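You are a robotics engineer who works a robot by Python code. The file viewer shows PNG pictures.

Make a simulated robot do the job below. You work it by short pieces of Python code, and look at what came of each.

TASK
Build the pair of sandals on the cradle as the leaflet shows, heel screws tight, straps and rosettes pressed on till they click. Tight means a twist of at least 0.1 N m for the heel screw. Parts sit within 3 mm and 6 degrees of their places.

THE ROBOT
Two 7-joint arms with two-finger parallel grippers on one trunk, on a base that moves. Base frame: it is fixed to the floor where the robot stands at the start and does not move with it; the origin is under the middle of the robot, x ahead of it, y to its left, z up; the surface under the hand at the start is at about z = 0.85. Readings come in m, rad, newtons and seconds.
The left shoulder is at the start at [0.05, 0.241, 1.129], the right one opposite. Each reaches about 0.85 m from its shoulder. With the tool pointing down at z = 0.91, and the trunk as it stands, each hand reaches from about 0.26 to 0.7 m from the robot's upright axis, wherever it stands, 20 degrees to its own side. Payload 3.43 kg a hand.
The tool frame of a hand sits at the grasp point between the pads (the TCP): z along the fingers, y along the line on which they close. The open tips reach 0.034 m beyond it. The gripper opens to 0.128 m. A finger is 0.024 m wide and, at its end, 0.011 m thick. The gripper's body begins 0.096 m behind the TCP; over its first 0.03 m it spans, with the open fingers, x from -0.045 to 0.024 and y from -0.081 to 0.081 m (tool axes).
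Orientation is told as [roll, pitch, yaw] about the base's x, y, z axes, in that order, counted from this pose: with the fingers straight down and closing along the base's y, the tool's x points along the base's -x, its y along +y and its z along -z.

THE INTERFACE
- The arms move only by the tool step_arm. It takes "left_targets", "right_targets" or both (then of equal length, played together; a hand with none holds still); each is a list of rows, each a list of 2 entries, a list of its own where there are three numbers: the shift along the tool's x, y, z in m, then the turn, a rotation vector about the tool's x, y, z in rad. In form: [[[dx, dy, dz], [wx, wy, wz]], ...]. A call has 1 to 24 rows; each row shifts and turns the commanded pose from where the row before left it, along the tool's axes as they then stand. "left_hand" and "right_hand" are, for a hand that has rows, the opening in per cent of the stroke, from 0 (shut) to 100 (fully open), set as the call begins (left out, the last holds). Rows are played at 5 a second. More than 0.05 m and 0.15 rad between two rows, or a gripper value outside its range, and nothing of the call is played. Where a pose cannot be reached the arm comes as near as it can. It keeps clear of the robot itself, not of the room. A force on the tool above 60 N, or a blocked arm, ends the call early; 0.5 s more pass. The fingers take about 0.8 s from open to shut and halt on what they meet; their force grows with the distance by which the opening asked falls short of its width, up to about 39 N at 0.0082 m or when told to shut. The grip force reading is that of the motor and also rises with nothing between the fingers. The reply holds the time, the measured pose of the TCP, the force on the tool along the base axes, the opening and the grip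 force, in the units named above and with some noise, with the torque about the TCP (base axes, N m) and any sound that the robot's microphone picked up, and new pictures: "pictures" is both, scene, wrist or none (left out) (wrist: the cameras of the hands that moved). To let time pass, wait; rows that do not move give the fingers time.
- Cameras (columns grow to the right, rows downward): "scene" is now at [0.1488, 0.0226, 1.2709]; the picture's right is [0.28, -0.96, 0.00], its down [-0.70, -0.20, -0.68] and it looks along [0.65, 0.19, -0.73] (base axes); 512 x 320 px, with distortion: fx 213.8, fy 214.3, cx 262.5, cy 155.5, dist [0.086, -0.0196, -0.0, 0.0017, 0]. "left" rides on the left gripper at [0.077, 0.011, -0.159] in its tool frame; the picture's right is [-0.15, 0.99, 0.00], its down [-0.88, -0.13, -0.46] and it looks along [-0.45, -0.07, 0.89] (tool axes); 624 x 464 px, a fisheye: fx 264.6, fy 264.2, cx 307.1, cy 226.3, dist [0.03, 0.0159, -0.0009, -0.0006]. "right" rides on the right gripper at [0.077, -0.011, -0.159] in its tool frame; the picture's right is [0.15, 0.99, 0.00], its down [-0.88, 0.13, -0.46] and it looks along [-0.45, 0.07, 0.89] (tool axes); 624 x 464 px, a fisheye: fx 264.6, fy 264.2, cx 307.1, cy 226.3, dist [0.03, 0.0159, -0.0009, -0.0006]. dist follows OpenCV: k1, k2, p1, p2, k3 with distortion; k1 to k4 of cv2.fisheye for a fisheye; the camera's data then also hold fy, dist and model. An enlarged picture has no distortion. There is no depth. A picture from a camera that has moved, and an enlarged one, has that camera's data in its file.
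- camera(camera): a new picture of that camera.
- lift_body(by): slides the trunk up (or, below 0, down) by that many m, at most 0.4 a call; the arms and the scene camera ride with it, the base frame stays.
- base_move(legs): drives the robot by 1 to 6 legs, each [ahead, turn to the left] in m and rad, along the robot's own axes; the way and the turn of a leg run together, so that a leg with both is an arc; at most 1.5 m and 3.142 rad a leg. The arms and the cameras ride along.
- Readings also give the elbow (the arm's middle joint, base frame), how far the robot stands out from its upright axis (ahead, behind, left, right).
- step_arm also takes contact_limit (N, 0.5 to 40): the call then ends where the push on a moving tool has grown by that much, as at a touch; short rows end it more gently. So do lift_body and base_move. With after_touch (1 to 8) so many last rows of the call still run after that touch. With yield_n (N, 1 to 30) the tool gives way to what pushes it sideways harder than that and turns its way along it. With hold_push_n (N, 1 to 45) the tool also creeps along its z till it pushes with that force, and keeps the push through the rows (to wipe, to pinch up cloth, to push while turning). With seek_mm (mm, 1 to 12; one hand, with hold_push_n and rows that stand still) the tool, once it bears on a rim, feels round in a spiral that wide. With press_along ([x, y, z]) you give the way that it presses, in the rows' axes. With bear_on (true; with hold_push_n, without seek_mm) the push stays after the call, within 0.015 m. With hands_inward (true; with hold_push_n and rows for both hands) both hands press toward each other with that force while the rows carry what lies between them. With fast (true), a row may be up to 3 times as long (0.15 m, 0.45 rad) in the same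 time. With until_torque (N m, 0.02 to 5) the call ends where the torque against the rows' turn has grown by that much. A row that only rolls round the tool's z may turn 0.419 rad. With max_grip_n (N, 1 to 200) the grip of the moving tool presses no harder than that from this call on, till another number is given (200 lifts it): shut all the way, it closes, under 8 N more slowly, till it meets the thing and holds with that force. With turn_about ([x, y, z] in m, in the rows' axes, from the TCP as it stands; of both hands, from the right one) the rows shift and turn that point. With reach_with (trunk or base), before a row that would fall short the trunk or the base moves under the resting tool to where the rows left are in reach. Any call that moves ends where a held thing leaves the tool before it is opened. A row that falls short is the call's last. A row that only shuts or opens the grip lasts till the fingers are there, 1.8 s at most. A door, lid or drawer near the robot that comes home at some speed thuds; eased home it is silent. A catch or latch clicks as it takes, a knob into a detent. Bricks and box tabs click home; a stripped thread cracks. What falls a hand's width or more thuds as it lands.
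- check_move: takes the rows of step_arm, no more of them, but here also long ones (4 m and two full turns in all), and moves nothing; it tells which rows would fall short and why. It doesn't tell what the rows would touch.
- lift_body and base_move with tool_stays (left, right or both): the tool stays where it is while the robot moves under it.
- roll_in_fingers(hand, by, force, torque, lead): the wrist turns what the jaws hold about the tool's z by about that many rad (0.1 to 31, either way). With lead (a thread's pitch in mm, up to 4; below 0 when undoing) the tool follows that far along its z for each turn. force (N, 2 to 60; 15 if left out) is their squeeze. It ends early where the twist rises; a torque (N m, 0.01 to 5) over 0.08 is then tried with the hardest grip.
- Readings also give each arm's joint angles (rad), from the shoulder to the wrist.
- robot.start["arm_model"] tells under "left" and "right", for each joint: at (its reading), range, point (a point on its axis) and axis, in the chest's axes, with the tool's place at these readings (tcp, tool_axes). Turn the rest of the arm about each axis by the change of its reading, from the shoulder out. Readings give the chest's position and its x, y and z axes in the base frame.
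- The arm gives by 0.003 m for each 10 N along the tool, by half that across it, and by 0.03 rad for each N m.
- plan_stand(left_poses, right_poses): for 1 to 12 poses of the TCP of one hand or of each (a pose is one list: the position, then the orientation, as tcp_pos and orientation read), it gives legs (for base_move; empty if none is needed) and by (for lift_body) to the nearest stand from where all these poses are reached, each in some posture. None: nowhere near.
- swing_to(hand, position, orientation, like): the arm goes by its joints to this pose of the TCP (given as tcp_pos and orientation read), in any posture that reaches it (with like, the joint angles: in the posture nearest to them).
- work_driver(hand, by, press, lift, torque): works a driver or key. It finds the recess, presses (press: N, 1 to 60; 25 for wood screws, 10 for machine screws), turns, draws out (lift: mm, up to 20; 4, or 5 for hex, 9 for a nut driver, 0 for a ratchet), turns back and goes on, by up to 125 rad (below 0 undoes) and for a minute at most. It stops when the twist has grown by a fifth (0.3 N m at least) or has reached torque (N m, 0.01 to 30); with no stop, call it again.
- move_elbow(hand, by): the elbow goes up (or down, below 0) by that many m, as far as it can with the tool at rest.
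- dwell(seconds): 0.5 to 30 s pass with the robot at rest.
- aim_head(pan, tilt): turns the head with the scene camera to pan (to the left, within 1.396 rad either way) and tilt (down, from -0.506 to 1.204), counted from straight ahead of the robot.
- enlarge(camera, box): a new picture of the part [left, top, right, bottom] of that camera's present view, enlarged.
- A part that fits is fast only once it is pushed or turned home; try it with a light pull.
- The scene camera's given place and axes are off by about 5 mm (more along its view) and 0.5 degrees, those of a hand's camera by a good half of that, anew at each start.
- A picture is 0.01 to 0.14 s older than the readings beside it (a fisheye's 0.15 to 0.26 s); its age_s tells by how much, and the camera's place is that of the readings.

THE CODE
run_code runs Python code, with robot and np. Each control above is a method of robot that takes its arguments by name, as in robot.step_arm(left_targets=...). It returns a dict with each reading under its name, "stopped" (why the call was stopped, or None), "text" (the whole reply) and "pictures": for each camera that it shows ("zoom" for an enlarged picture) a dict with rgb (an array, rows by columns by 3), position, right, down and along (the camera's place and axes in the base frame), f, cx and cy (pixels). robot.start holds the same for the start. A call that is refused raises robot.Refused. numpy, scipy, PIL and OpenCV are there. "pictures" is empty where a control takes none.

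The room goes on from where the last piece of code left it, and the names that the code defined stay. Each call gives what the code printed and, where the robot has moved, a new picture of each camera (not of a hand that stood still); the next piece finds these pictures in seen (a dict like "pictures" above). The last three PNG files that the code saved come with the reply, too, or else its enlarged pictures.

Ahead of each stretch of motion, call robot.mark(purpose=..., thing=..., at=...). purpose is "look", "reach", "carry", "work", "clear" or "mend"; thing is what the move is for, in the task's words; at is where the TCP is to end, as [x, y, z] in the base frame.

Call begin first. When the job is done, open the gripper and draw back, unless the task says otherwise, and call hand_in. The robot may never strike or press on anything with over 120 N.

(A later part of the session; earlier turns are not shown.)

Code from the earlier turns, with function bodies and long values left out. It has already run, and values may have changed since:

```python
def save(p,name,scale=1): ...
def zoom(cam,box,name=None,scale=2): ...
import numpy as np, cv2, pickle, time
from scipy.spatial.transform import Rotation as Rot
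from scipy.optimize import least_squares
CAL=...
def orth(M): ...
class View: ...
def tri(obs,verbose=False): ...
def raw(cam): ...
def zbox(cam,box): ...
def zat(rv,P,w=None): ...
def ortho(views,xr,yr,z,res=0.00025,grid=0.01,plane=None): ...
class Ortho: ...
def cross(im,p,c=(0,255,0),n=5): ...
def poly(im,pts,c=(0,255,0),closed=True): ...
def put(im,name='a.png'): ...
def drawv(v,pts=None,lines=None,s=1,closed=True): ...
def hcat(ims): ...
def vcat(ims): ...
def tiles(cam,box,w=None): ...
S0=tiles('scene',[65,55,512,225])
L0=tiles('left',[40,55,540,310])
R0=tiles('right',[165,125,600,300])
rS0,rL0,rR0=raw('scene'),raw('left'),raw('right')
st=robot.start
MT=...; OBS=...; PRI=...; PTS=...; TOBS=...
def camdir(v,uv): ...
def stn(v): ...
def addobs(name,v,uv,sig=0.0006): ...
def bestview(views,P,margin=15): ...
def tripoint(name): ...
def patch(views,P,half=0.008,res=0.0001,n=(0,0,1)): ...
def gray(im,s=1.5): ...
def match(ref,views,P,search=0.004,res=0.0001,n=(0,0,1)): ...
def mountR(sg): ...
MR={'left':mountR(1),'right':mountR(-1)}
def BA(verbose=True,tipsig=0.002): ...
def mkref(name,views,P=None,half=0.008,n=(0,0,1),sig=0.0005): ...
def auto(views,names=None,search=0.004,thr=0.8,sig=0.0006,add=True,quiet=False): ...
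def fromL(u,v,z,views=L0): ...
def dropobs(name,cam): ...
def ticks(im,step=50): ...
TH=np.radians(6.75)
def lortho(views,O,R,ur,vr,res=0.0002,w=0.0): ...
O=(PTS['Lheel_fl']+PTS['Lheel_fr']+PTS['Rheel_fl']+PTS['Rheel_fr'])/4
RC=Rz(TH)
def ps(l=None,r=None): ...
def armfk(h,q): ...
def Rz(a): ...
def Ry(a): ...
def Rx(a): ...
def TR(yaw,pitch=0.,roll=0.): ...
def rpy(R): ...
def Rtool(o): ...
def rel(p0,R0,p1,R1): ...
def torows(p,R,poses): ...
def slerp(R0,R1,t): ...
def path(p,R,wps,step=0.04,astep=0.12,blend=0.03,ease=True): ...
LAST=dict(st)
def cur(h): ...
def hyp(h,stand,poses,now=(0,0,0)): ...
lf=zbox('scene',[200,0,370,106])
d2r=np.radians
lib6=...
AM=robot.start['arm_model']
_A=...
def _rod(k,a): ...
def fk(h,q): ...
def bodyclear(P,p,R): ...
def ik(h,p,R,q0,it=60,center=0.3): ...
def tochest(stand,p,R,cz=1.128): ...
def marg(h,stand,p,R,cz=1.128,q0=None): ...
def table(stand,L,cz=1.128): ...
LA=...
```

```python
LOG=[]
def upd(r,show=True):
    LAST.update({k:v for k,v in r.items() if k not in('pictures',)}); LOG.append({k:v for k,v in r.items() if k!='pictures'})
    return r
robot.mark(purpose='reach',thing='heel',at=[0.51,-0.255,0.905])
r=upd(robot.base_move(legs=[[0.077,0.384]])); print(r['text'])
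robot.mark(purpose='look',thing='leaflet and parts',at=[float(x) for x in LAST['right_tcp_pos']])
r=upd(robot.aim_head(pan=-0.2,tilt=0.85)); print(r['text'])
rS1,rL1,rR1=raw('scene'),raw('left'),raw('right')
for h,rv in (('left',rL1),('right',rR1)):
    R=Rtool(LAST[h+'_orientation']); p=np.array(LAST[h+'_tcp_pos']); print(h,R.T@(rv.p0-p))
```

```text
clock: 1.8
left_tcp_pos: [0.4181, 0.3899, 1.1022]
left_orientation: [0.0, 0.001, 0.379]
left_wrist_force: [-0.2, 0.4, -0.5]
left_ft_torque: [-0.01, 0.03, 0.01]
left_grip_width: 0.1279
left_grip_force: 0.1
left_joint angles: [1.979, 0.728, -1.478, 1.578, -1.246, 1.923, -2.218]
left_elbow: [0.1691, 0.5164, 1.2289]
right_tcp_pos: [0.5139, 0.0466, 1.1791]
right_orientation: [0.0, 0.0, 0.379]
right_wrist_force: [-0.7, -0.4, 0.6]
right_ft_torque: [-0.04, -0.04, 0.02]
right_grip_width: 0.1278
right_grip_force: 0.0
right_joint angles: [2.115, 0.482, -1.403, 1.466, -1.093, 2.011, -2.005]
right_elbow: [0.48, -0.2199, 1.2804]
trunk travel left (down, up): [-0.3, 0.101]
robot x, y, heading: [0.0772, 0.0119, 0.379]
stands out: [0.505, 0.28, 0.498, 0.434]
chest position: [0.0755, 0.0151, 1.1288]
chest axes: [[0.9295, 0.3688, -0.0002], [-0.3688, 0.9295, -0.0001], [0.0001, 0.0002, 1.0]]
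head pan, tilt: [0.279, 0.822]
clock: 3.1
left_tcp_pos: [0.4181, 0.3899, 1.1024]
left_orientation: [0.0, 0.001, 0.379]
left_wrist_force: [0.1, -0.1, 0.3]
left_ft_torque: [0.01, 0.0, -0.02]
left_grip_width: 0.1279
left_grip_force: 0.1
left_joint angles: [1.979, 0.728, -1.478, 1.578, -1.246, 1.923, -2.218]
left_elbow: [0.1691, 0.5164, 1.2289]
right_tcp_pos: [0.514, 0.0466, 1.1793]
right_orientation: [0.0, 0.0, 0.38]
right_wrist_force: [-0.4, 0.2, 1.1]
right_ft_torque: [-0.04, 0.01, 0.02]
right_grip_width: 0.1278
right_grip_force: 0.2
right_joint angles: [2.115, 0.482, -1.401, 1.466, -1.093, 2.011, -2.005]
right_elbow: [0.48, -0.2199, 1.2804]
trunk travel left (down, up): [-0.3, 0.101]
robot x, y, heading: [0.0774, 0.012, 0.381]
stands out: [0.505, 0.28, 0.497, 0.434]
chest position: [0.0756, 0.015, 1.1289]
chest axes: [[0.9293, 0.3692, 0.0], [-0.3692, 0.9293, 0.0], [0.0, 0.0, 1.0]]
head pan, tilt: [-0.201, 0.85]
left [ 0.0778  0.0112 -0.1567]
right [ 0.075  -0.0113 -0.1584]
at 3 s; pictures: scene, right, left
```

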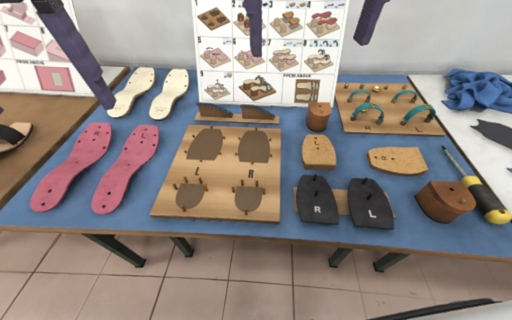

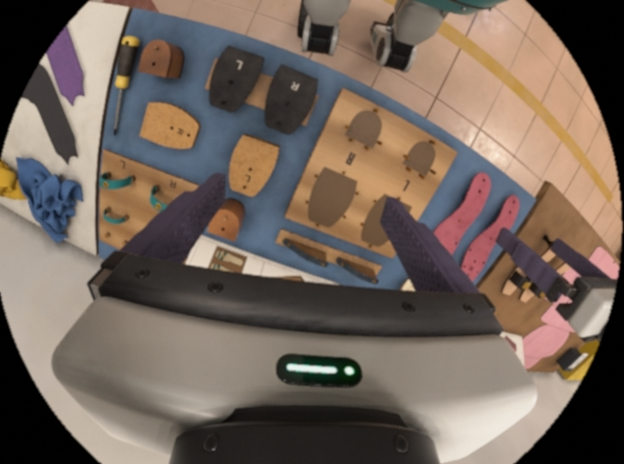

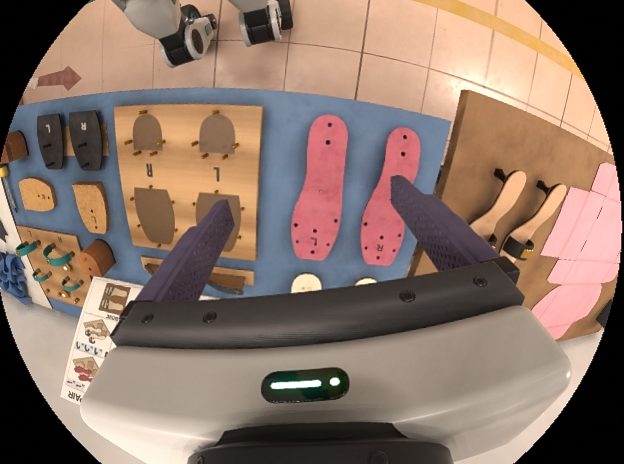

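```python
for a,b in ((rL0,rR0),(rL1,rR1)):
    print(a.R0.T@(b.p0-a.p0),np.degrees(Rot.from_matrix(a.R0.T@b.R0).as_rotvec()), np.linalg.norm(b.p0-a.p0))
for l in (st,LOG[0],LOG[1]): print(np.linalg.norm(np.array(l['left_tcp_pos'])-l['right_tcp_pos']))
for a,b in ((rL0,rL1),(rR0,rR1)):
    R=b.R0@a.R0.T; print(np.degrees(Rot.from_matrix(R).as_rotvec()),b.p0-R@a.p0)
for h in ('left','right'):
    print(np.array(LAST[h+'_tcp_pos'])-Rz(0.379)@st[h+'_tcp_pos'])
S1=tiles('scene',[25,60,512,232]); L1=tiles('left',[0,90,470,320]); R1=tiles('right',[90,30,540,300])
for vs in (S1,L1,R1): auto(vs,search=0.006,add=False,thr=0.9)
```

```text
[-0.3794  0.0532 -0.0599] [  0.0158   7.6316 -15.1287] 0.38778214244598724
[-0.3782  0.0536 -0.0603] [ -0.0209   7.6159 -14.9139] 0.38669630202524563
0.362213666224785
0.3646177998946294
0.36464408674761206
[-0.0996 -0.0134 21.7468] [ 0.0758  0.0122 -0.0006]
[-0.01   -0.0339 21.5485] [ 0.0758  0.0168 -0.    ]
[0.0741 0.016  0.0005]
[0.0754 0.0138 0.0006]
{'Lsole_rl': (1.0, [-0.33, -0.07]), 'Lsole_rr': (1.0, [-0.36, -0.16]), 'Rsole_rl': (1.0, [-0.4, -0.17]), 'cL_let': (0.99, [-0.4, -0.15]), 'cR_let': (0.99, [-0.44, -0.22]), 'h1_hole': (0.99, [-0.53, -0.62]), 'mL_dowel': (0.95, [-0.43, 0.16]), 'mL_screw': (0.97, [-0.42, 0.12]), 'mR_dowel': (0.95, [-0.5, 0.24]), 'mR_mid': (0.97, [-0.31, 0.15]), 'mR_screw': (0.96, [-0.49, 0.24]), 'mR_toe': (0.91, [-0.17, 0.23]), 'oL_let': (1.0, [-0.56, -0.52]), 'oR_let': (0.99, [-0.48, -0.37]), 'pR_h1': (0.99, [-0.46, -0.43]), 'pR_h2': (0.99, [-0.46, -0.4]), 'Rsole_rr': (1.0, [-0.45, -0.28]), 'trayL': (1.0, [-2.85, 2.03]), 'trayR': (1.0, [-0.31, -0.47]), 'pL_h1': (0.99, [-0.29, -0.26]), 'pL_h2': (0.99, [-0.36, -0.33]), 'pL_let': (0.99, [-0.29, -0.31]), 'pR_let': (0.99, [-0.48, -0.42])}
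{'Lsole_rl': (1.0, [-0.24, -1.8]), 'Lsole_rr': (1.0, [-0.08, -1.58]), 'Rsole_rl': (1.0, [0.03, -1.6]), 'cL_let': (1.0, [-0.08, -1.62]), 'cR_let': (1.0, [0.02, -1.66]), 'h1_hole': (0.98, [0.69, -2.35]), 'mL_dowel': (0.96, [-0.06, -2.25]), 'mL_screw': (0.96, [-0.11, -2.24]), 'mR_dowel': (0.98, [-0.17, -2.67]), 'mR_mid': (0.97, [-0.75, -2.64]), 'mR_screw': (0.98, [-0.2, -2.64]), 'mR_toe': (0.98, [-0.99, -2.58]), 'oL_let': (0.94, [0.41, -1.96]), 'oR_let': (1.0, [0.5, -1.62]), 'pR_h1': (0.93, [0.61, -2.38]), 'pR_h2': (0.92, [0.74, -2.5]), 'Rsole_rr': (1.0, [0.12, -1.55]), 'trayL': (0.95, [-0.58, 1.35]), 'trayR': (0.95, [0.89, -2.69]), 'pL_h1': (0.97, [0.66, -1.73]), 'pL_h2': (0.98, [0.58, -1.78]), 'pL_let': (0.98, [0.61, -1.87]), 'pR_let': (0.94, [0.53, -2.24])}
{'Lsole_rl': (1.0, [0.95, -0.22]), 'Lsole_rr': (1.0, [0.9, -0.0]), 'Rsole_rl': (1.0, [0.66, -0.19]), 'cL_let': (0.99, [0.84, 0.02]), 'cR_let': (0.99, [0.6, -0.12]), 'h1_hole': (0.99, [-0.09, -0.76]), 'mL_dowel': (0.93, [1.23, -0.01]), 'mL_screw': (0.92, [1.15, -0.01]), 'mR_dowel': (0.94, [1.45, -0.22]), 'mR_mid': (0.95, [1.38, -0.29]), 'mR_screw': (0.95, [1.48, -0.01]), 'oL_let': (0.99, [0.07, -0.39]), 'oR_let': (0.98, [0.26, -0.18]), 'pR_h1': (0.99, [0.31, -0.69]), 'pR_h2': (0.98, [0.31, -0.93]), 'Rsole_rr': (1.0, [0.62, -0.23]), 'trayL': (0.99, [-0.6, 0.64]), 'trayR': (0.99, [0.54, -0.98]), 'pL_h1': (0.99, [0.7, -0.47]), 'pL_h2': (0.99, [0.57, -0.48]), 'pL_let': (0.99, [0.55, -0.48]), 'pR_let': (0.99, [0.27, -0.72])}
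at 3 s; pictures: 186_zoom.png, 187_zoom.png, 188_zoom.png
```

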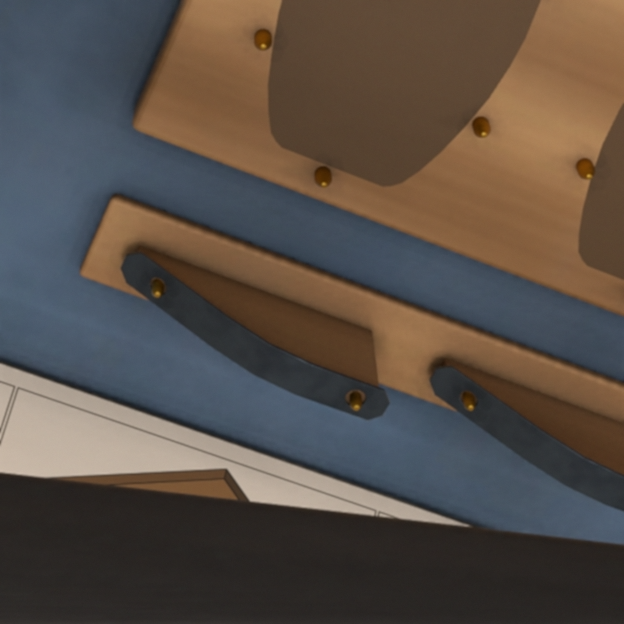

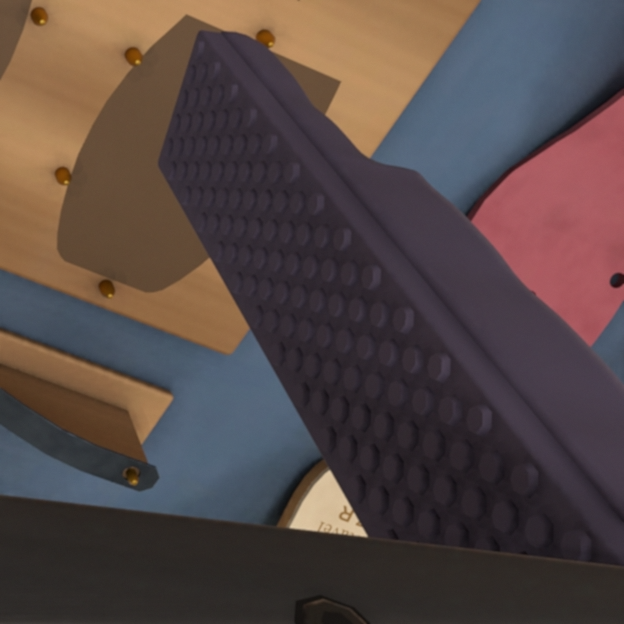

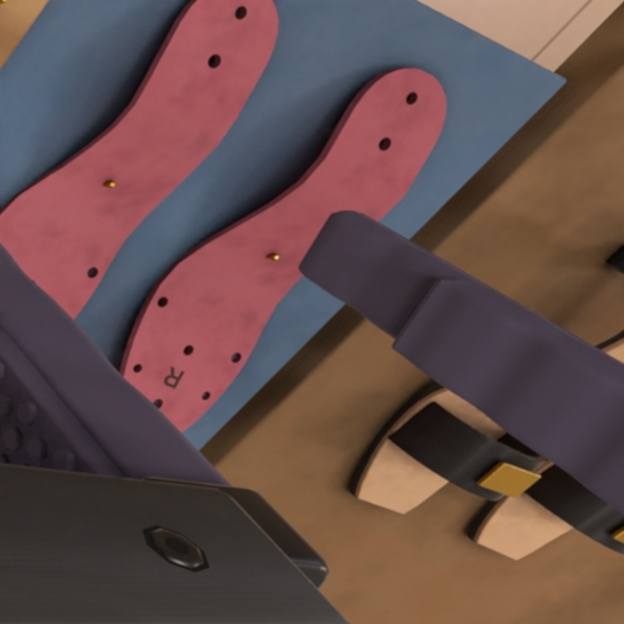

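```python
lib7=r'''
from scipy.sparse import lil_matrix
if 'STN' not in globals(): STN={}
def stn(v): return (v.cam,)+tuple(np.round(v.p0,4))+tuple(np.round(v.R0[:,0],3))
def mkstn(v,rd=None):
    k=stn(v)
    if k not in STN:
        p,R=v.p0.copy(),v.R0.copy(); h=v.cam
        if h!='scene':
            rd=LAST if rd is None else rd
            Rt=Rtool(rd[h+'_orientation']); pt=np.array(rd[h+'_tcp_pos'])
            Rc=R@MR[h].T; pc=p-Rc@MT[h]
            if np.linalg.norm(pc-pt)<0.008:
                Rm=slerp(Rc,Rt,0.6); pm=0.4*pc+0.6*pt; p=pm+Rm@MT[h]; R=Rm@MR[h]
            else: print('station/readings differ',pc-pt)
        STN[k]=dict(p=p,R=R,d=np.zeros(6),cam=h,i=len(STN))
    return STN[k]
def _pose(s,cal=None):
    if cal is not None: return s.p0,s.R0
    S=mkstn(s); c=CAL[s.cam]; R=Rot.from_rotvec(S['d'][:3]).as_matrix()@S['R']; p=S['p']+S['d'][3:]
    return p+R@c[3:], R@Rot.from_rotvec(c[:3]).as_matrix()
View.pose=_pose
def toolpose(v):
    S=mkstn(v); R=Rot.from_rotvec(S['d'][:3]).as_matrix()@S['R']; p=S['p']+S['d'][3:]; Rt=R@MR[v.cam].T
    return p-Rt@MT[v.cam],Rt
def raw(cam):
    v=View(robot.camera(camera=cam)['pictures'][cam],cam); mkstn(v); return v
def zbox(cam,box):
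    v=View(robot.enlarge(camera=cam,box=[int(round(b)) for b in box])['pictures']['zoom'],cam); mkstn(v); return v
def tripoint(name):
    A=np.zeros((3,3)); b=np.zeros(3)
    for o in OBS:
        if o[0]!=name: continue
        S=STN[o[6]]; c=CAL[o[1]]; R=Rot.from_rotvec(S['d'][:3]).as_matrix()@S['R']; p=S['p']+S['d'][3:]+R@c[3:]; d=R@Rot.from_rotvec(c[:3]).as_matrix()@o[4]
        M=np.eye(3)-np.outer(d,d); A+=M; b+=M@p
    return np.linalg.solve(A+1e-9*np.eye(3),b)
SPR={'scene':np.r_[[0.001]*3,[0.0006]*3],'left':np.r_[[0.0012]*3,[0.0007]*3],'right':np.r_[[0.0012]*3,[0.0007]*3]}
def BA(verbose=True,tipsig=0.001):
    from collections import Counter
    cnt=Counter(o[0] for o in OBS); names=sorted(n for n in cnt if cnt[n]>1)
    idx={n:i for i,n in enumerate(names)}; cams=['scene','left','right']; ci={c:i for i,c in enumerate(cams)}
    ob=[o for o in OBS if o[0] in idx]; keys=list(dict.fromkeys(o[6] for o in ob)); ki={k:i for i,k in enumerate(keys)}
    I=np.array([idx[o[0]] for o in ob]); C=np.array([ci[o[1]] for o in ob]); K=np.array([ki[o[6]] for o in ob]); D=np.array([o[4] for o in ob]); SG=np.array([o[5] for o in ob])
    SP=np.array([STN[k]['p'] for k in keys]); SR=np.array([STN[k]['R'] for k in keys]); ns=len(keys); o2=21+6*ns
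    E1=np.cross(D,[0,1,0]); E1/=np.linalg.norm(E1,axis=1,keepdims=True); E2=np.cross(D,E1)
    x=np.concatenate([CAL[c] for c in cams]+[np.zeros(3)]+[STN[k]['d'] for k in keys]+[PTS[n] if n in PTS else tripoint(n) for n in names])
    ps=np.r_[[0.009]*3,0.005,0.005,0.010,[0.005]*3,0.003,0.003,0.005,[0.005]*3,0.003,0.003,0.005,0.0005,0.0003,0.0005,np.concatenate([SPR[k[0]] for k in keys])]
    def parts(x):
        cal=x[:18].reshape(3,6); Rc=Rot.from_rotvec(cal[:,:3]).as_matrix(); sd=x[21:o2].reshape(-1,6); P=x[o2:].reshape(-1,3)
        RR=Rot.from_rotvec(sd[:,:3]).as_matrix()@SR; P0=SP+sd[:,3:]
        X=np.einsum('nji,nj->ni',RR[K],P[I]-P0[K])-cal[C,3:]; X=np.einsum('nji,nj->ni',Rc[C],X); ds=np.linalg.norm(X,axis=1); X=X/ds[:,None]
        r=np.stack([(X*E1).sum(1),(X*E2).sum(1)],1); t=[]
        for h,d,sx,sy,op in TOBS:
            Q=np.array([sx*(0.012+x[18]),sy*(op/2+x[19]),0.034+x[20]]); Y=Rc[ci[h]].T@(MR[h].T@(Q-MT[h])-cal[ci[h],3:]); Y/=np.linalg.norm(Y)
            t+=list((Y-d)[:2])
        pr=[(P[idx[n]][k]-val)/sg for n,(k,val,sg) in PRI.items() if n in idx]
        return r,ds,np.array(t),np.array(pr)
    w=np.ones(len(ob))
    def f(x):
        r,ds,t,pr=parts(x); return np.r_[(r*(w/SG)[:,None]).ravel(),t/tipsig,pr,x[:o2]/ps]
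    for it in range(5):
        f0=f(x); J=np.stack([(f(x+1e-6*e)-f0)/1e-6 for e in np.eye(len(x))],1); H=J.T@J
        x=x-np.linalg.solve(H+1e-3*np.eye(len(x)),J.T@f0)
        r,ds,t,pr=parts(x); z=np.linalg.norm(r,axis=1)/SG; w=1/np.sqrt(1+(z/2)**2)
    for c in cams: CAL[c]=x[6*ci[c]:6*ci[c]+6].copy()
    for k in keys: STN[k]['d']=x[21+6*ki[k]:27+6*ki[k]].copy()
    for n in names: PTS[n]=x[o2+3*idx[n]:o2+3+3*idx[n]].copy()
    e=np.linalg.norm(r,axis=1)*ds*1000; sd=np.sqrt(np.diag(np.linalg.inv(H)))
    if verbose:
        for c in cams: print(c,'deg',np.round(np.degrees(CAL[c][:3]),2),'mm',np.round(CAL[c][3:]*1000,1),'sd',np.round(np.degrees(sd[6*ci[c]:6*ci[c]+3]),2),np.round(sd[6*ci[c]+3:6*ci[c]+6]*1000,1))
        print('tip',np.round(x[18:21]*1000,2),'tipres rms mm',np.round(np.sqrt((t**2).mean())*210,2),'n',len(e),'rms mm',np.sqrt((e**2).mean()).round(2),'pt sd',np.round(np.median(sd[o2:].reshape(-1,3),0)*1000,2))
        print('worst',[(ob[i][0],ob[i][1],STN[ob[i][6]]['i'],float(round(e[i],2))) for i in np.argsort(-e)[:5]])
        if verbose>1:
            for k in keys: print(k[0],STN[k]['i'],np.round(np.degrees(STN[k]['d'][:3]),2),np.round(STN[k]['d'][3:]*1000,1))
def locate(v,verbose=True):
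    """fit this station alone to the map"""
    k=stn(v); S=STN[k]; ob=[o for o in OBS if o[6]==k and o[0] in PTS]
    if not ob: print('no obs'); return
    P=np.array([PTS[o[0]] for o in ob]); D=np.array([o[4] for o in ob]); SG=np.array([o[5] for o in ob]); c=CAL[v.cam]; Rc=Rot.from_rotvec(c[:3]).as_matrix()
    def g(d):
        R=Rot.from_rotvec(d[:3]).as_matrix()@S['R']; X=((P-S['p']-d[3:])@R-c[3:])@Rc; ds=np.linalg.norm(X,axis=1,keepdims=True); return (X/ds-D),ds
    def f(d):
        r,ds=g(d); return np.r_[(r/np.hypot(SG[:,None],0.00012/ds)).ravel(),d/SPR[v.cam]/1.3]
    s=least_squares(f,np.zeros(6),loss='soft_l1',f_scale=1.5,x_scale=1e-3); S['d']=s.x
    r,ds=g(s.x); e=np.linalg.norm(r*ds,axis=1)*1000
    if verbose: print('locate',v.cam,len(ob),'deg',np.round(np.degrees(s.x[:3]),2),'mm',np.round(s.x[3:]*1000,1),'res',{o[0]:float(round(x,2)) for o,x in zip(ob,e) if x>0.25},'rms',np.sqrt((e**2).mean()).round(2))
'''
open('lib7.py','w').write(lib7); exec(lib7)
for v in (rS0,rL0,rR0): mkstn(v,st)
for v in (rS1,rL1,rR1): mkstn(v)
for vs in (S1,L1,R1): auto(vs,search=0.006,thr=0.93,quiet=True)
BA(2)
print({n:PTS[n].round(4).tolist() for n in PTS})
put(vcat([hcat([zbox('scene',[190,0,275,53]).img,zbox('scene',[190,35,275,88]).img]),hcat([zbox('scene',[190,60,275,113]).img,zbox('scene',[265,60,350,113]).img])]),'a.png')
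```

```text
scene deg [-0.73 -0.09 -0.11] mm [0.6 2.3 0.8] sd [0.16 0.11 0.09] [0.9 1.3 1.1]
left deg [-0.29  0.21  0.02] mm [-2.5 -0.   3.5] sd [0.16 0.12 0.07] [0.5 0.6 1. ]
right deg [-0.16  0.14  0.19] mm [-0.1  2.4  1.3] sd [0.14 0.12 0.07] [0.5 0.6 1. ]
tip [-0.36  0.1  -0.03] tipres rms mm 0.09 n 135 rms mm 0.08 pt sd [0.88 0.76 1.58]
worst [('pR_let', 'left', 4, 0.35), ('trayR', 'left', 4, 0.35), ('oL_let', 'left', 4, 0.2), ('trayL', 'left', 4, 0.19), ('h1_hole', 'left', 4, 0.16)]
scene 0 [-0.01  0.01  0.  ] [-0.1 -0.1  0. ]
left 1 [-0.01  0.    0.02] [-0.1  0.3 -0.1]
right 2 [-0.   -0.    0.03] [-0.3 -0.1  0.3]
scene 3 [ 0. -0.  0.] [ 0.1  0.  -0.1]
left 4 [ 0.02 -0.02  0.01] [ 0.5 -0.2  0. ]
right 5 [ 0.01  0.01 -0.02] [-0.1  0.1 -0.2]
{'Lheel_fl': [0.4472, 0.2799, 0.8624], 'Lsole_rl': [0.5143, 0.297, 0.8624], 'Lsole_rr': [0.5221, 0.2284, 0.8625], 'Rheel_fr': [0.4682, 0.0983, 0.8626], 'Rsole_rl': [0.5299, 0.1674, 0.8625], 'cL_let': [0.485, 0.2553, 0.8625], 'cR_let': [0.4999, 0.1327, 0.8626], 'h1_hole': [0.5056, -0.2534, 0.9044], 'mL_dowel': [0.3736, 0.4123, 0.854], 'mL_screw': [0.3993, 0.4153, 0.8612], 'mR_dowel': [0.3594, 0.532, 0.8539], 'mR_mid': [0.5365, 0.5527, 0.859], 'mR_screw': [0.3857, 0.5349, 0.8611], 'mR_toe': [0.5729, 0.5568, 0.8691], 'oL_let': [0.4495, -0.1246, 0.8618], 'oR_let': [0.4388, -0.0194, 0.8617], 'pR_h1': [0.6063, -0.1564, 0.8582], 'pR_h2': [0.6085, -0.1945, 0.8582], 'Lheel_fr': [0.4541, 0.2228, 0.8629], 'Rheel_fl': [0.4619, 0.1565, 0.8625], 'Rsole_rr': [0.5375, 0.0988, 0.8627], 'trayL': [0.7322, -0.2822, 0.8549], 'trayR': [0.7177, -0.1527, 0.8547], 'pL_h1': [0.6498, -0.0131, 0.8581], 'pL_h2': [0.6117, -0.0186, 0.8581], 'pL_let': [0.6306, -0.0163, 0.8584], 'pR_let': [0.6078, -0.1747, 0.8586]}
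at 3 s; pictures: a.png
```

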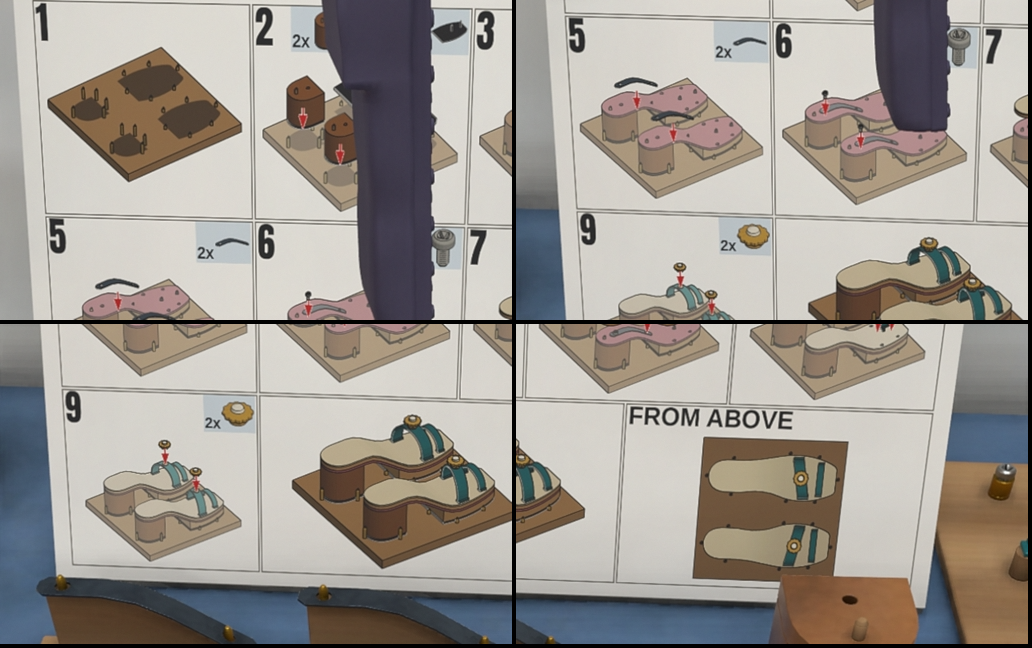

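```python
lib8=r'''
from scipy.ndimage import map_coordinates, gaussian_filter1d
def stamp(v):
    if not hasattr(v,'hands'): v.hands={h:(np.array(LAST[h+'_tcp_pos']),Rtool(LAST[h+'_orientation']),LAST[h+'_grip_width']) for h in ('left','right')}
    return v
def raw(cam):
    v=View(robot.camera(camera=cam)['pictures'][cam],cam); mkstn(v); return stamp(v)
def zbox(cam,box):
    v=View(robot.enlarge(camera=cam,box=[int(round(b)) for b in box])['pictures']['zoom'],cam); mkstn(v); return stamp(v)
def hidden(v,P,m=0.0012):
    c,_=v.pose(); P=np.asarray(P,float).reshape(-1,3); out=np.zeros(len(P),bool)
    for h,(p,R,op) in v.hands.items():
        mm=m if h==v.cam else 0.004
        if h==v.cam: p,R=toolpose(v)
        B=[([-0.045,-0.085,-0.25],[0.0235,0.085,-0.096])]
        if h!=v.cam: B.append(([0,-0.03,-0.2],[0.11,0.03,-0.14]))
        for s in(-1,1):
            for z0,z1,t in((0.0,0.034,0.012),(-0.096,0.0,0.022)):
                y=sorted([s*op/2,s*(op/2+t)]); B.append(([-0.012,y[0],z0],[0.012,y[1],z1]))
        a=(c-p)@R; d=(P-p)@R-a; d=np.where(np.abs(d)<1e-9,1e-9,d)
        for lo,hi in B:
            t0=(np.array(lo)-mm-a)/d; t1=(np.array(hi)+mm-a)/d
            tn=np.minimum(t0,t1).max(1); tf=np.maximum(t0,t1).min(1); out|=(tn<tf)&(tn<1)&(tf>0)
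    return out
def resamp(C,ds=0.002,closed=True):
    C=np.asarray(C,float)
    if closed: C=np.vstack([C,C[:1]])
    s=np.r_[0,np.cumsum(np.linalg.norm(np.diff(C,axis=0),axis=1))]; n=max(int(s[-1]/ds),8 if closed else 2); u=(np.arange(n)+0.5)/n*s[-1]
    f=lambda u:np.stack([np.interp(u,s,C[:,k]) for k in range(3)],1); e=min(ds,s[-1]/n)*0.3
    T=f(u+e)-f(u-e); return f(u),T/np.linalg.norm(T,axis=1,keepdims=True)
def circ(c,r,n=(0,0,1),k=24):
    n=np.asarray(n,float)/np.linalg.norm(n); ex=np.cross([0,1,0] if abs(n[1])<0.9 else [1,0,0],n); ex/=np.linalg.norm(ex); ey=np.cross(n,ex); a=np.arange(k)*2*np.pi/k
    return np.asarray(c,float)+r*(np.cos(a)[:,None]*ex+np.sin(a)[:,None]*ey)
def model(curves):
    """curves: list of (points, ds, closed)"""
    L=[resamp(*c) for c in curves]; return np.vstack([l[0] for l in L]),np.vstack([l[1] for l in L])
def edges(views,P,T,rng,thr=2.5):
    """find image edges near projected points; returns list of (view, idx, uv, normal, px per m)"""
    if isinstance(views,View): views=[views]
    sc=[]
    for v in views:
        uv=v.proj(P); H,W=v.img.shape[:2]; m=np.minimum(np.minimum(uv[:,0],W-1-uv[:,0]),np.minimum(uv[:,1],H-1-uv[:,1])); sc.append(np.where(m>8,v.f+np.minimum(m,100),0))
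    sc=np.array(sc); bi=sc.argmax(0); ok=(sc.max(0)>0)&~hidden(views[0],P); out=[]
    for j,v in enumerate(views):
        I=np.where(ok&(bi==j))[0]
        if not len(I): continue
        if not hasattr(v,'lg'): v.lg=cv2.GaussianBlur(np.log(v.img.astype(np.float32)+25)*100,(0,0),1.0)
        uv=v.proj(P[I]); t=v.proj(P[I]+T[I]*1e-4)-uv; t/=np.linalg.norm(t,axis=1,keepdims=True)+1e-12; n=np.stack([-t[:,1],t[:,0]],1)
        c,R=v.pose(); s=v.f/np.maximum((P[I]-c)@R[:,2],0.02) if v.model!='fisheye' else v.f/np.linalg.norm(P[I]-c,axis=1)
        K=max(4,int(np.ceil(rng*s.mean()))+1); a=np.arange(-K,K+0.1,0.5); prof=0
        for o in(-1.5,0,1.5):
            Q=(uv[:,None]+a[None,:,None]*n[:,None]+o*t[:,None]).astype(np.float32); prof=prof+cv2.remap(v.lg,Q[...,0],Q[...,1],cv2.INTER_LINEAR,borderMode=cv2.BORDER_REPLICATE)/3
        g=np.linalg.norm(prof[:,2:]-prof[:,:-2],axis=2); a=a[1:-1]; g=gaussian_filter1d(g,1.2,axis=1)
        pk=np.zeros_like(g,bool); pk[:,1:-1]=(g[:,1:-1]>=g[:,2:])&(g[:,1:-1]>g[:,:-2])
        gw=np.sqrt(g)*pk*np.exp(-0.5*(a/(0.7*K))**2); k=np.clip(gw.argmax(1),1,len(a)-2); r=np.arange(len(I))
        den=g[r,k-1]-2*g[r,k]+g[r,k+1]; d=a[k]+0.25*(g[r,k-1]-g[r,k+1])/np.where(np.abs(den)<1e-9,-1e-9,den); good=(g[r,k]>thr)&pk[r,k]
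        out.append((v,I[good],(uv+n*d[:,None])[good],n[good],s[good]))
    return out
def fit(M,vsets,p,R,sig=(0.01,0.01,0.0003,0.001,0.001,0.1),rngs=(0.003,0.0015,0.0008,0.0005),verbose=True,Rs=None,sel=None):
    """fit a rigid model (points,tangents); sig: prior sd for shift and turn in the axes Rs (default: the part's)"""
    P0,T0=M; p0=np.array(p,float); R0=R.copy(); x=np.zeros(6); sig=np.array(sig); A=R0 if Rs is None else Rs
    pose=lambda x:(p0+A@x[:3],Rot.from_rotvec(A@x[3:]).as_matrix()@R0)
    for rng in rngs:
        p,R=pose(x); E=[]
        for vs in vsets:
            e=edges(vs,P0@R.T+p,T0@R.T,rng)
            if sel is not None: e=[(v,I[k],uv[k],n[k],s[k]) for v,I,uv,n,s in e for k in [sel(v,I)]]
            E+=e
        def res(x):
            p,R=pose(x); return np.concatenate([((v.proj(P0[I]@R.T+p)-uv)*n).sum(1)/s for v,I,uv,n,s in E])
        s=least_squares(lambda x:np.r_[res(x)/max(0.00025,rng/5),np.sign(x)*np.sqrt(np.expm1(np.minimum((x/sig)**2,30)))],x,loss='cauchy',x_scale=np.minimum(sig,[1e-3]*3+[1e-2]*3)); x=s.x
    r=res(x); p,R=pose(x)
    if verbose: print('fit p',np.round(p,4),'rpy',np.round(np.degrees(Rot.from_matrix(R).as_euler('xyz')),2),'moved mm',np.round(x[:3]*1000,2),'deg',np.round(np.degrees(x[3:]),2),'n',len(r),'med',np.round(np.median(np.abs(r))*1000,2))
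    return p,R
def crop(views,P,pad=0.012,curves=None,size=420,pts=None):
    """a picture around the points P, seen from that station, with curves drawn on it"""
    if isinstance(views,View): views=[views]
    c,Rv=views[0].pose(); P=np.asarray(P,float).reshape(-1,3); m=(P.min(0)+P.max(0))/2; z=(m-c)/np.linalg.norm(m-c)
    x=np.cross(Rv[:,1],z); x/=np.linalg.norm(x); y=np.cross(z,x); D=np.linalg.norm(m-c); B=np.stack([x,y,z],1)
    pr=lambda Q:(lambda X:X[:,:2]/X[:,2:]*D)((np.asarray(Q,float).reshape(-1,3)-c)@B)
    q=pr(P); lo=q.min(0)-pad; hi=q.max(0)+pad; res=(hi-lo).max()/size
    U,V=np.meshgrid(np.arange(lo[0],hi[0],res),np.arange(lo[1],hi[1],res)); G=c+np.stack([U,V,np.full_like(U,D)],-1)@B.T
    out=np.zeros(U.shape+(3,),np.uint8); best=np.zeros(U.shape)
    for v in views:
        uv=v.proj(G).astype(np.float32); H,W=v.img.shape[:2]; mm=np.minimum(np.minimum(uv[...,0],W-1-uv[...,0]),np.minimum(uv[...,1],H-1-uv[...,1])); sc=np.where(mm>1,v.f+np.minimum(mm,100),0)
        if sc.max()==0: continue
        im=cv2.remap(v.img,uv[...,0],uv[...,1],cv2.INTER_CUBIC); k=sc>best; out[k]=im[k]; best[k]=sc[k]
    for C in (curves or []):
        for p in (pr(C)-lo)/res: cv2.circle(out,(int(p[0]*16),int(p[1]*16)),10,(0,255,0),-1,cv2.LINE_AA,4)
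    if pts is not None:
        for p in (pr(pts)-lo)/res: cross(out,p,(255,0,255))
    Rq=B; vv=View.__new__(View); vv.cam=views[0].cam; vv.img=out; vv.f=vv.fy=D/res; vv.cx=-lo[0]/res; vv.cy=-lo[1]/res; vv.model=None; vv.dist=None; vv.pose=lambda cal=None:(c,B); vv.hands=views[0].hands
    return vv
def show(M,vsets,p,R,size=420,pad=0.012,name='a.png'):
    P=M[0]@R.T+p; im=hcat([crop(vs,P,pad,[P],size).img for vs in vsets])
    if name: put(im,name)
    return im
'''
open('lib8.py','w').write(lib8); exec(lib8)
_L=dict(LAST); LAST.update(st)
for v in S0+L0+R0+[rS0,rL0,rR0]: stamp(v)
LAST.update(_L)
for v in S1+L1+R1+[rS1,rL1,rR1]: stamp(v)
def cradle():
    global O,RC,TH
    d=(PTS['Lsole_rl']+PTS['Lsole_rr']-PTS['Rsole_rl']-PTS['Rsole_rr']); TH=np.arctan2(-d[0],d[1]); RC=Rz(TH)
    O=np.mean([PTS[k] for k in ('Lsole_rl','Lsole_rr','Rsole_rl','Rsole_rr')],0)
    print('cradle',O,np.degrees(TH))
cradle()
# footprints, in the cradle frame (origin: middle of the sole prints' rear edges)
o=lortho(L0,O,RC,(-0.15,0.13),(-0.125,0.125),0.0001)
im=cv2.GaussianBlur(o.img.astype(np.float32),(0,0),1.5); ch=im[...,0]-im[...,2]
put(hcat([cv2.resize(np.clip(ch*2,0,255).astype(np.uint8),None,fx=0.25,fy=0.25)[...,None].repeat(3,2),cv2.resize(o.drawn(0),None,fx=0.25,fy=0.25)]),'a.png')
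print(ch[500,600],ch[1500,1250],ch[2400,600],ch[2400,1250])
```

```text
cradle [0.526  0.1979 0.8625] 6.816367419975765
45.993183 90.14071 39.033512 78.92651
at 3 s; pictures: a.png
```

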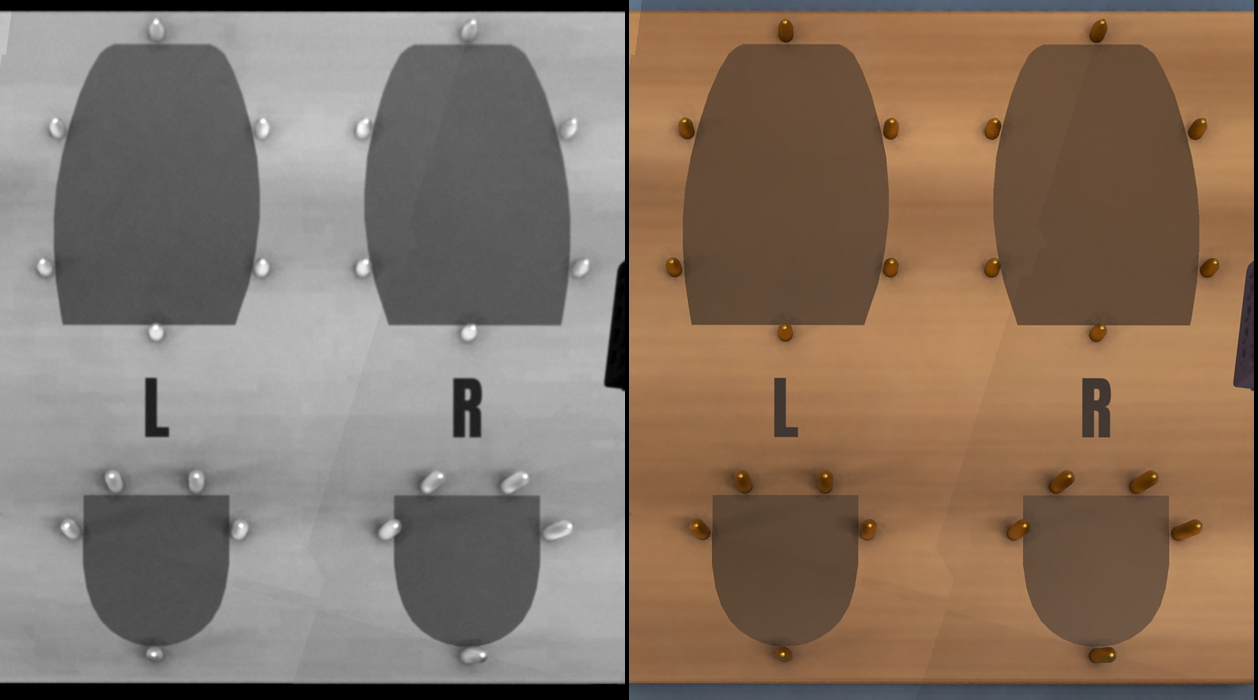

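```python
def prints():
    global FP,SF,HEEL,OUT
    cradle(); o=lortho(L0,O,RC,(-0.15,0.13),(-0.125,0.125),0.0001)
    im=cv2.GaussianBlur(o.img.astype(np.float32),(0,0),1.5); ch=im[...,0]-im[...,2]
    m=(ch<62).astype(np.uint8); m=cv2.morphologyEx(m,cv2.MORPH_OPEN,np.ones((5,5),np.uint8))
    cs,_=cv2.findContours(m,cv2.RETR_EXTERNAL,cv2.CHAIN_APPROX_NONE); FP={}
    for c in cs:
        if cv2.contourArea(c)<2e5: continue
        W=o.w(c[:,0].astype(float)); cen=W.mean(0)
        if abs(abs(cen[1])-0.062)>0.01: continue
        FP[('L' if cen[1]>0 else 'R')+('s' if cen[0]>0 else 'h')]=W
    hl,hr=FP['Lh'],FP['Rh']; u0=(np.percentile(hl[:,0],95)+np.percentile(hr[:,0],95))/2+0.00005
    vl=(hl[:,1].max()+hl[:,1].min())/2; vr=(hr[:,1].max()+hr[:,1].min())/2
    SF={'L':O+RC@[u0,vl,0],'R':O+RC@[u0,vr,0]}
    HEEL=hl-[u0,vl,0]; OUT={'L':FP['Ls']-[u0,vl,0],'R':FP['Rs']-[u0,vr,0]}
    print('u0',u0,vl,vr,'heel',HEEL.min(0),HEEL.max(0),'out',OUT['L'].min(0),OUT['L'].max(0),OUT['R'].min(0),OUT['R'].max(0),SF)
prints()
def heelmodel(H=0.0575,sc=1.0,bottom=False):
    C=HEEL[::10]*[1,sc,1]+[0,0,H]
    return model([(C,0.002,True),(circ([-0.0180,0,H],0.0027),0.001,True)])
MH=heelmodel()
p1,Rh1=fit(MH,[S0,L0,R0,S1,R1],[0.5235,-0.250,0.847],Rz(0.188),sig=(0.01,0.01,0.005,0.001,0.001,0.1))
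im1=show(MH,[S1,L0,R1],p1,Rh1,name=None)
p2,Rh2=fit(MH,[S0,S1,R1,L1],[0.7385,-0.012,p1[2]],Rz(0.118),sig=(0.01,0.01,0.0005,0.001,0.001,0.1),rngs=(0.005,0.003,0.0015,0.0008,0.0005))
im2=show(MH,[S1,L1,R1],p2,Rh2,name=None); put(vcat([im1,im2]))
```

```text
cradle [0.526  0.1979 0.8625] 6.816367419975765
u0 -0.058850000000000006 0.06365 -0.06405000000000001 heel [-0.0785 -0.0331  0.    ] [0.0022 0.0331 0.    ] out [ 0.0588 -0.0425  0.    ] [0.1755 0.0415 0.    ] [ 0.0584 -0.0412  0.    ] [0.1734 0.0432 0.    ] {'L': array([0.46  , 0.2541, 0.8625]), 'R': array([0.4752, 0.1273, 0.8625])}
fit p [ 0.5231 -0.2484  0.8468] rpy [ 0.01  0.02 13.46] moved mm [-0.1   1.67 -0.18] deg [0.01 0.02 2.69] n 265 med 0.38
fit p [ 0.7403 -0.0075  0.8468] rpy [-0.01 -0.01 18.35] moved mm [ 2.33  4.22 -0.04] deg [-0.01 -0.01 11.59] n 168 med 0.52
at 3 s; pictures: a.png
```

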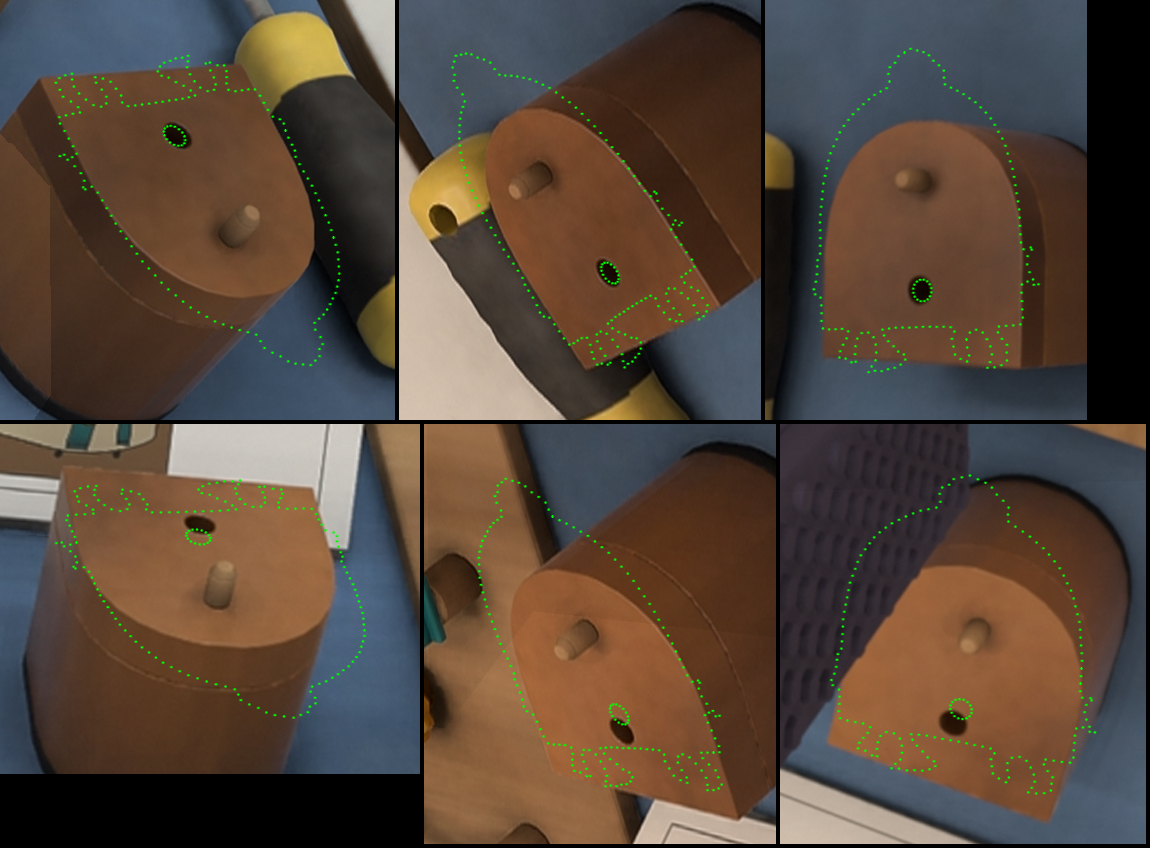

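```python
def snap(views,C,rng=0.001,n=(0,0,1),ds=0.0005,closed=True,smooth=9):
    """move a rough planar outline onto the image edges"""
    from scipy.ndimage import median_filter
    P,T=resamp(C,ds,closed); N=np.cross(T,n); d=np.full(len(P),np.nan)
    for v,I,uv,nn,s in edges(views,P,T,rng):
        if len(I): Q=v.onplane(uv,P[0],n); d[I]=((Q-P[I])*N[I]).sum(1)
    k=~np.isnan(d); d=np.interp(np.arange(len(P)),np.where(k)[0],d[k]); d=median_filter(d,smooth,mode='wrap' if closed else 'nearest')
    return P+N*d[:,None]
def prints():
    global FP,SF,HEEL,OUT
    cradle(); o=lortho(L0,O,RC,(-0.15,0.13),(-0.125,0.125),0.0001)
    im=cv2.GaussianBlur(o.img.astype(np.float32),(0,0),1.5); ch=im[...,0]-im[...,2]
    m=(ch<53).astype(np.uint8); m=cv2.morphologyEx(m,cv2.MORPH_OPEN,np.ones((5,5),np.uint8))
    cs,_=cv2.findContours(m,cv2.RETR_EXTERNAL,cv2.CHAIN_APPROX_NONE); FP={}
    for c in cs:
        if cv2.contourArea(c)<2e5: continue
        W=o.w(cv2.convexHull(c)[:,0].astype(float)); cen=(W.min(0)+W.max(0))/2
        if abs(abs(cen[1])-0.062)>0.01: continue
        FP[('L' if cen[1]>0 else 'R')+('s' if cen[0]>0 else 'h')]=W
    # heel: drawn by hand from the print, then snapped
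    a=np.radians(np.linspace(0,180,25)); se=lambda x:np.sign(x)*np.abs(x)**0.8
    D=np.vstack([[[0,-0.0292,0],[0,0.0292,0]],np.c_[-0.026-0.034*se(np.sin(a)),0.0292*se(np.cos(a)),0*a]])
    for s,v in (('L',0.0621),('R',-0.0621)):
        C=(D+[-0.0683,v,0])@RC.T+O
        for r in (0.0015,0.0007): C=snap(L0,C,r)
        FP[s+'h']=(C-O)@RC
        C=FP[s+'s']@RC.T+O
        for r in (0.001,0.0005): C=snap(L0,C,r)
        FP[s+'s']=(C-O)@RC
    hl,hr=FP['Lh'],FP['Rh']; u0=(np.percentile(hl[:,0],90)+np.percentile(hr[:,0],90))/2
    vl=(np.percentile(hl[:,1],95)+np.percentile(hl[:,1],5))/2; vr=(np.percentile(hr[:,1],95)+np.percentile(hr[:,1],5))/2
    SF={'L':O+RC@[u0,vl,0],'R':O+RC@[u0,vr,0]}
    HEEL=hl-[u0,vl,0]; OUT={'L':FP['Ls']-[u0,vl,0],'R':FP['Rs']-[u0,vr,0]}
    print('u0',u0,vl,vr,'heel',HEEL.min(0),HEEL.max(0),'out',OUT['L'].min(0),OUT['L'].max(0),OUT['R'].min(0),OUT['R'].max(0),SF)
    return o
o=prints()
im0=cv2.resize(o.drawn(0,lines=list(FP.values())),None,fx=0.3,fy=0.3,interpolation=cv2.INTER_AREA)
def heelmodel(H=0.0575,sc=1.0):
    C=HEEL[::2]*[1,sc,1]+[0,0,H]
    return model([(C,0.002,True),(circ([-0.0180,0,H],0.003),0.001,True)])
MH=heelmodel()
p1,Rh1=fit(MH,[S0,L0,R0,S1,R1],[0.5235,-0.250,0.847],Rz(0.188),sig=(0.01,0.01,0.005,0.001,0.001,0.1))
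im1=show(MH,[S1,L0,R1],p1,Rh1,name=None)
p2,Rh2=fit(MH,[S0,S1,R1,L1],[0.742,-0.010,p1[2]],Rz(0.118),sig=(0.01,0.01,0.0005,0.001,0.001,0.1),rngs=(0.004,0.003,0.0015,0.0008,0.0005))
im2=show(MH,[S1,L1,R1],p2,Rh2,name=None); put(vcat([im1,im2])); put(im0,'b.png')
```

```text
cradle [0.526  0.1979 0.8625] 6.816367419975765
u0 -0.06806418515308522 0.06256467642196703 -0.06180894421796648 heel [-0.0609 -0.0302  0.    ] [0.0007 0.0293 0.    ] out [ 0.0679 -0.0415  0.    ] [0.1813 0.0409 0.    ] [ 0.0679 -0.0416  0.    ] [0.1812 0.0411 0.    ] {'L': array([0.451 , 0.252 , 0.8625]), 'R': array([0.4657, 0.1285, 0.8625])}
fit p [ 0.5234 -0.2502  0.8465] rpy [ 0.1   0.11 10.15] moved mm [-0.17 -0.17 -0.52] deg [ 0.1   0.11 -0.62] n 584 med 0.13
fit p [ 0.7458 -0.0108  0.8464] rpy [0.15 0.14 8.05] moved mm [ 3.68 -1.24 -0.06] deg [0.15 0.14 1.29] n 460 med 0.14
at 3 s; pictures: a.png, b.png
```

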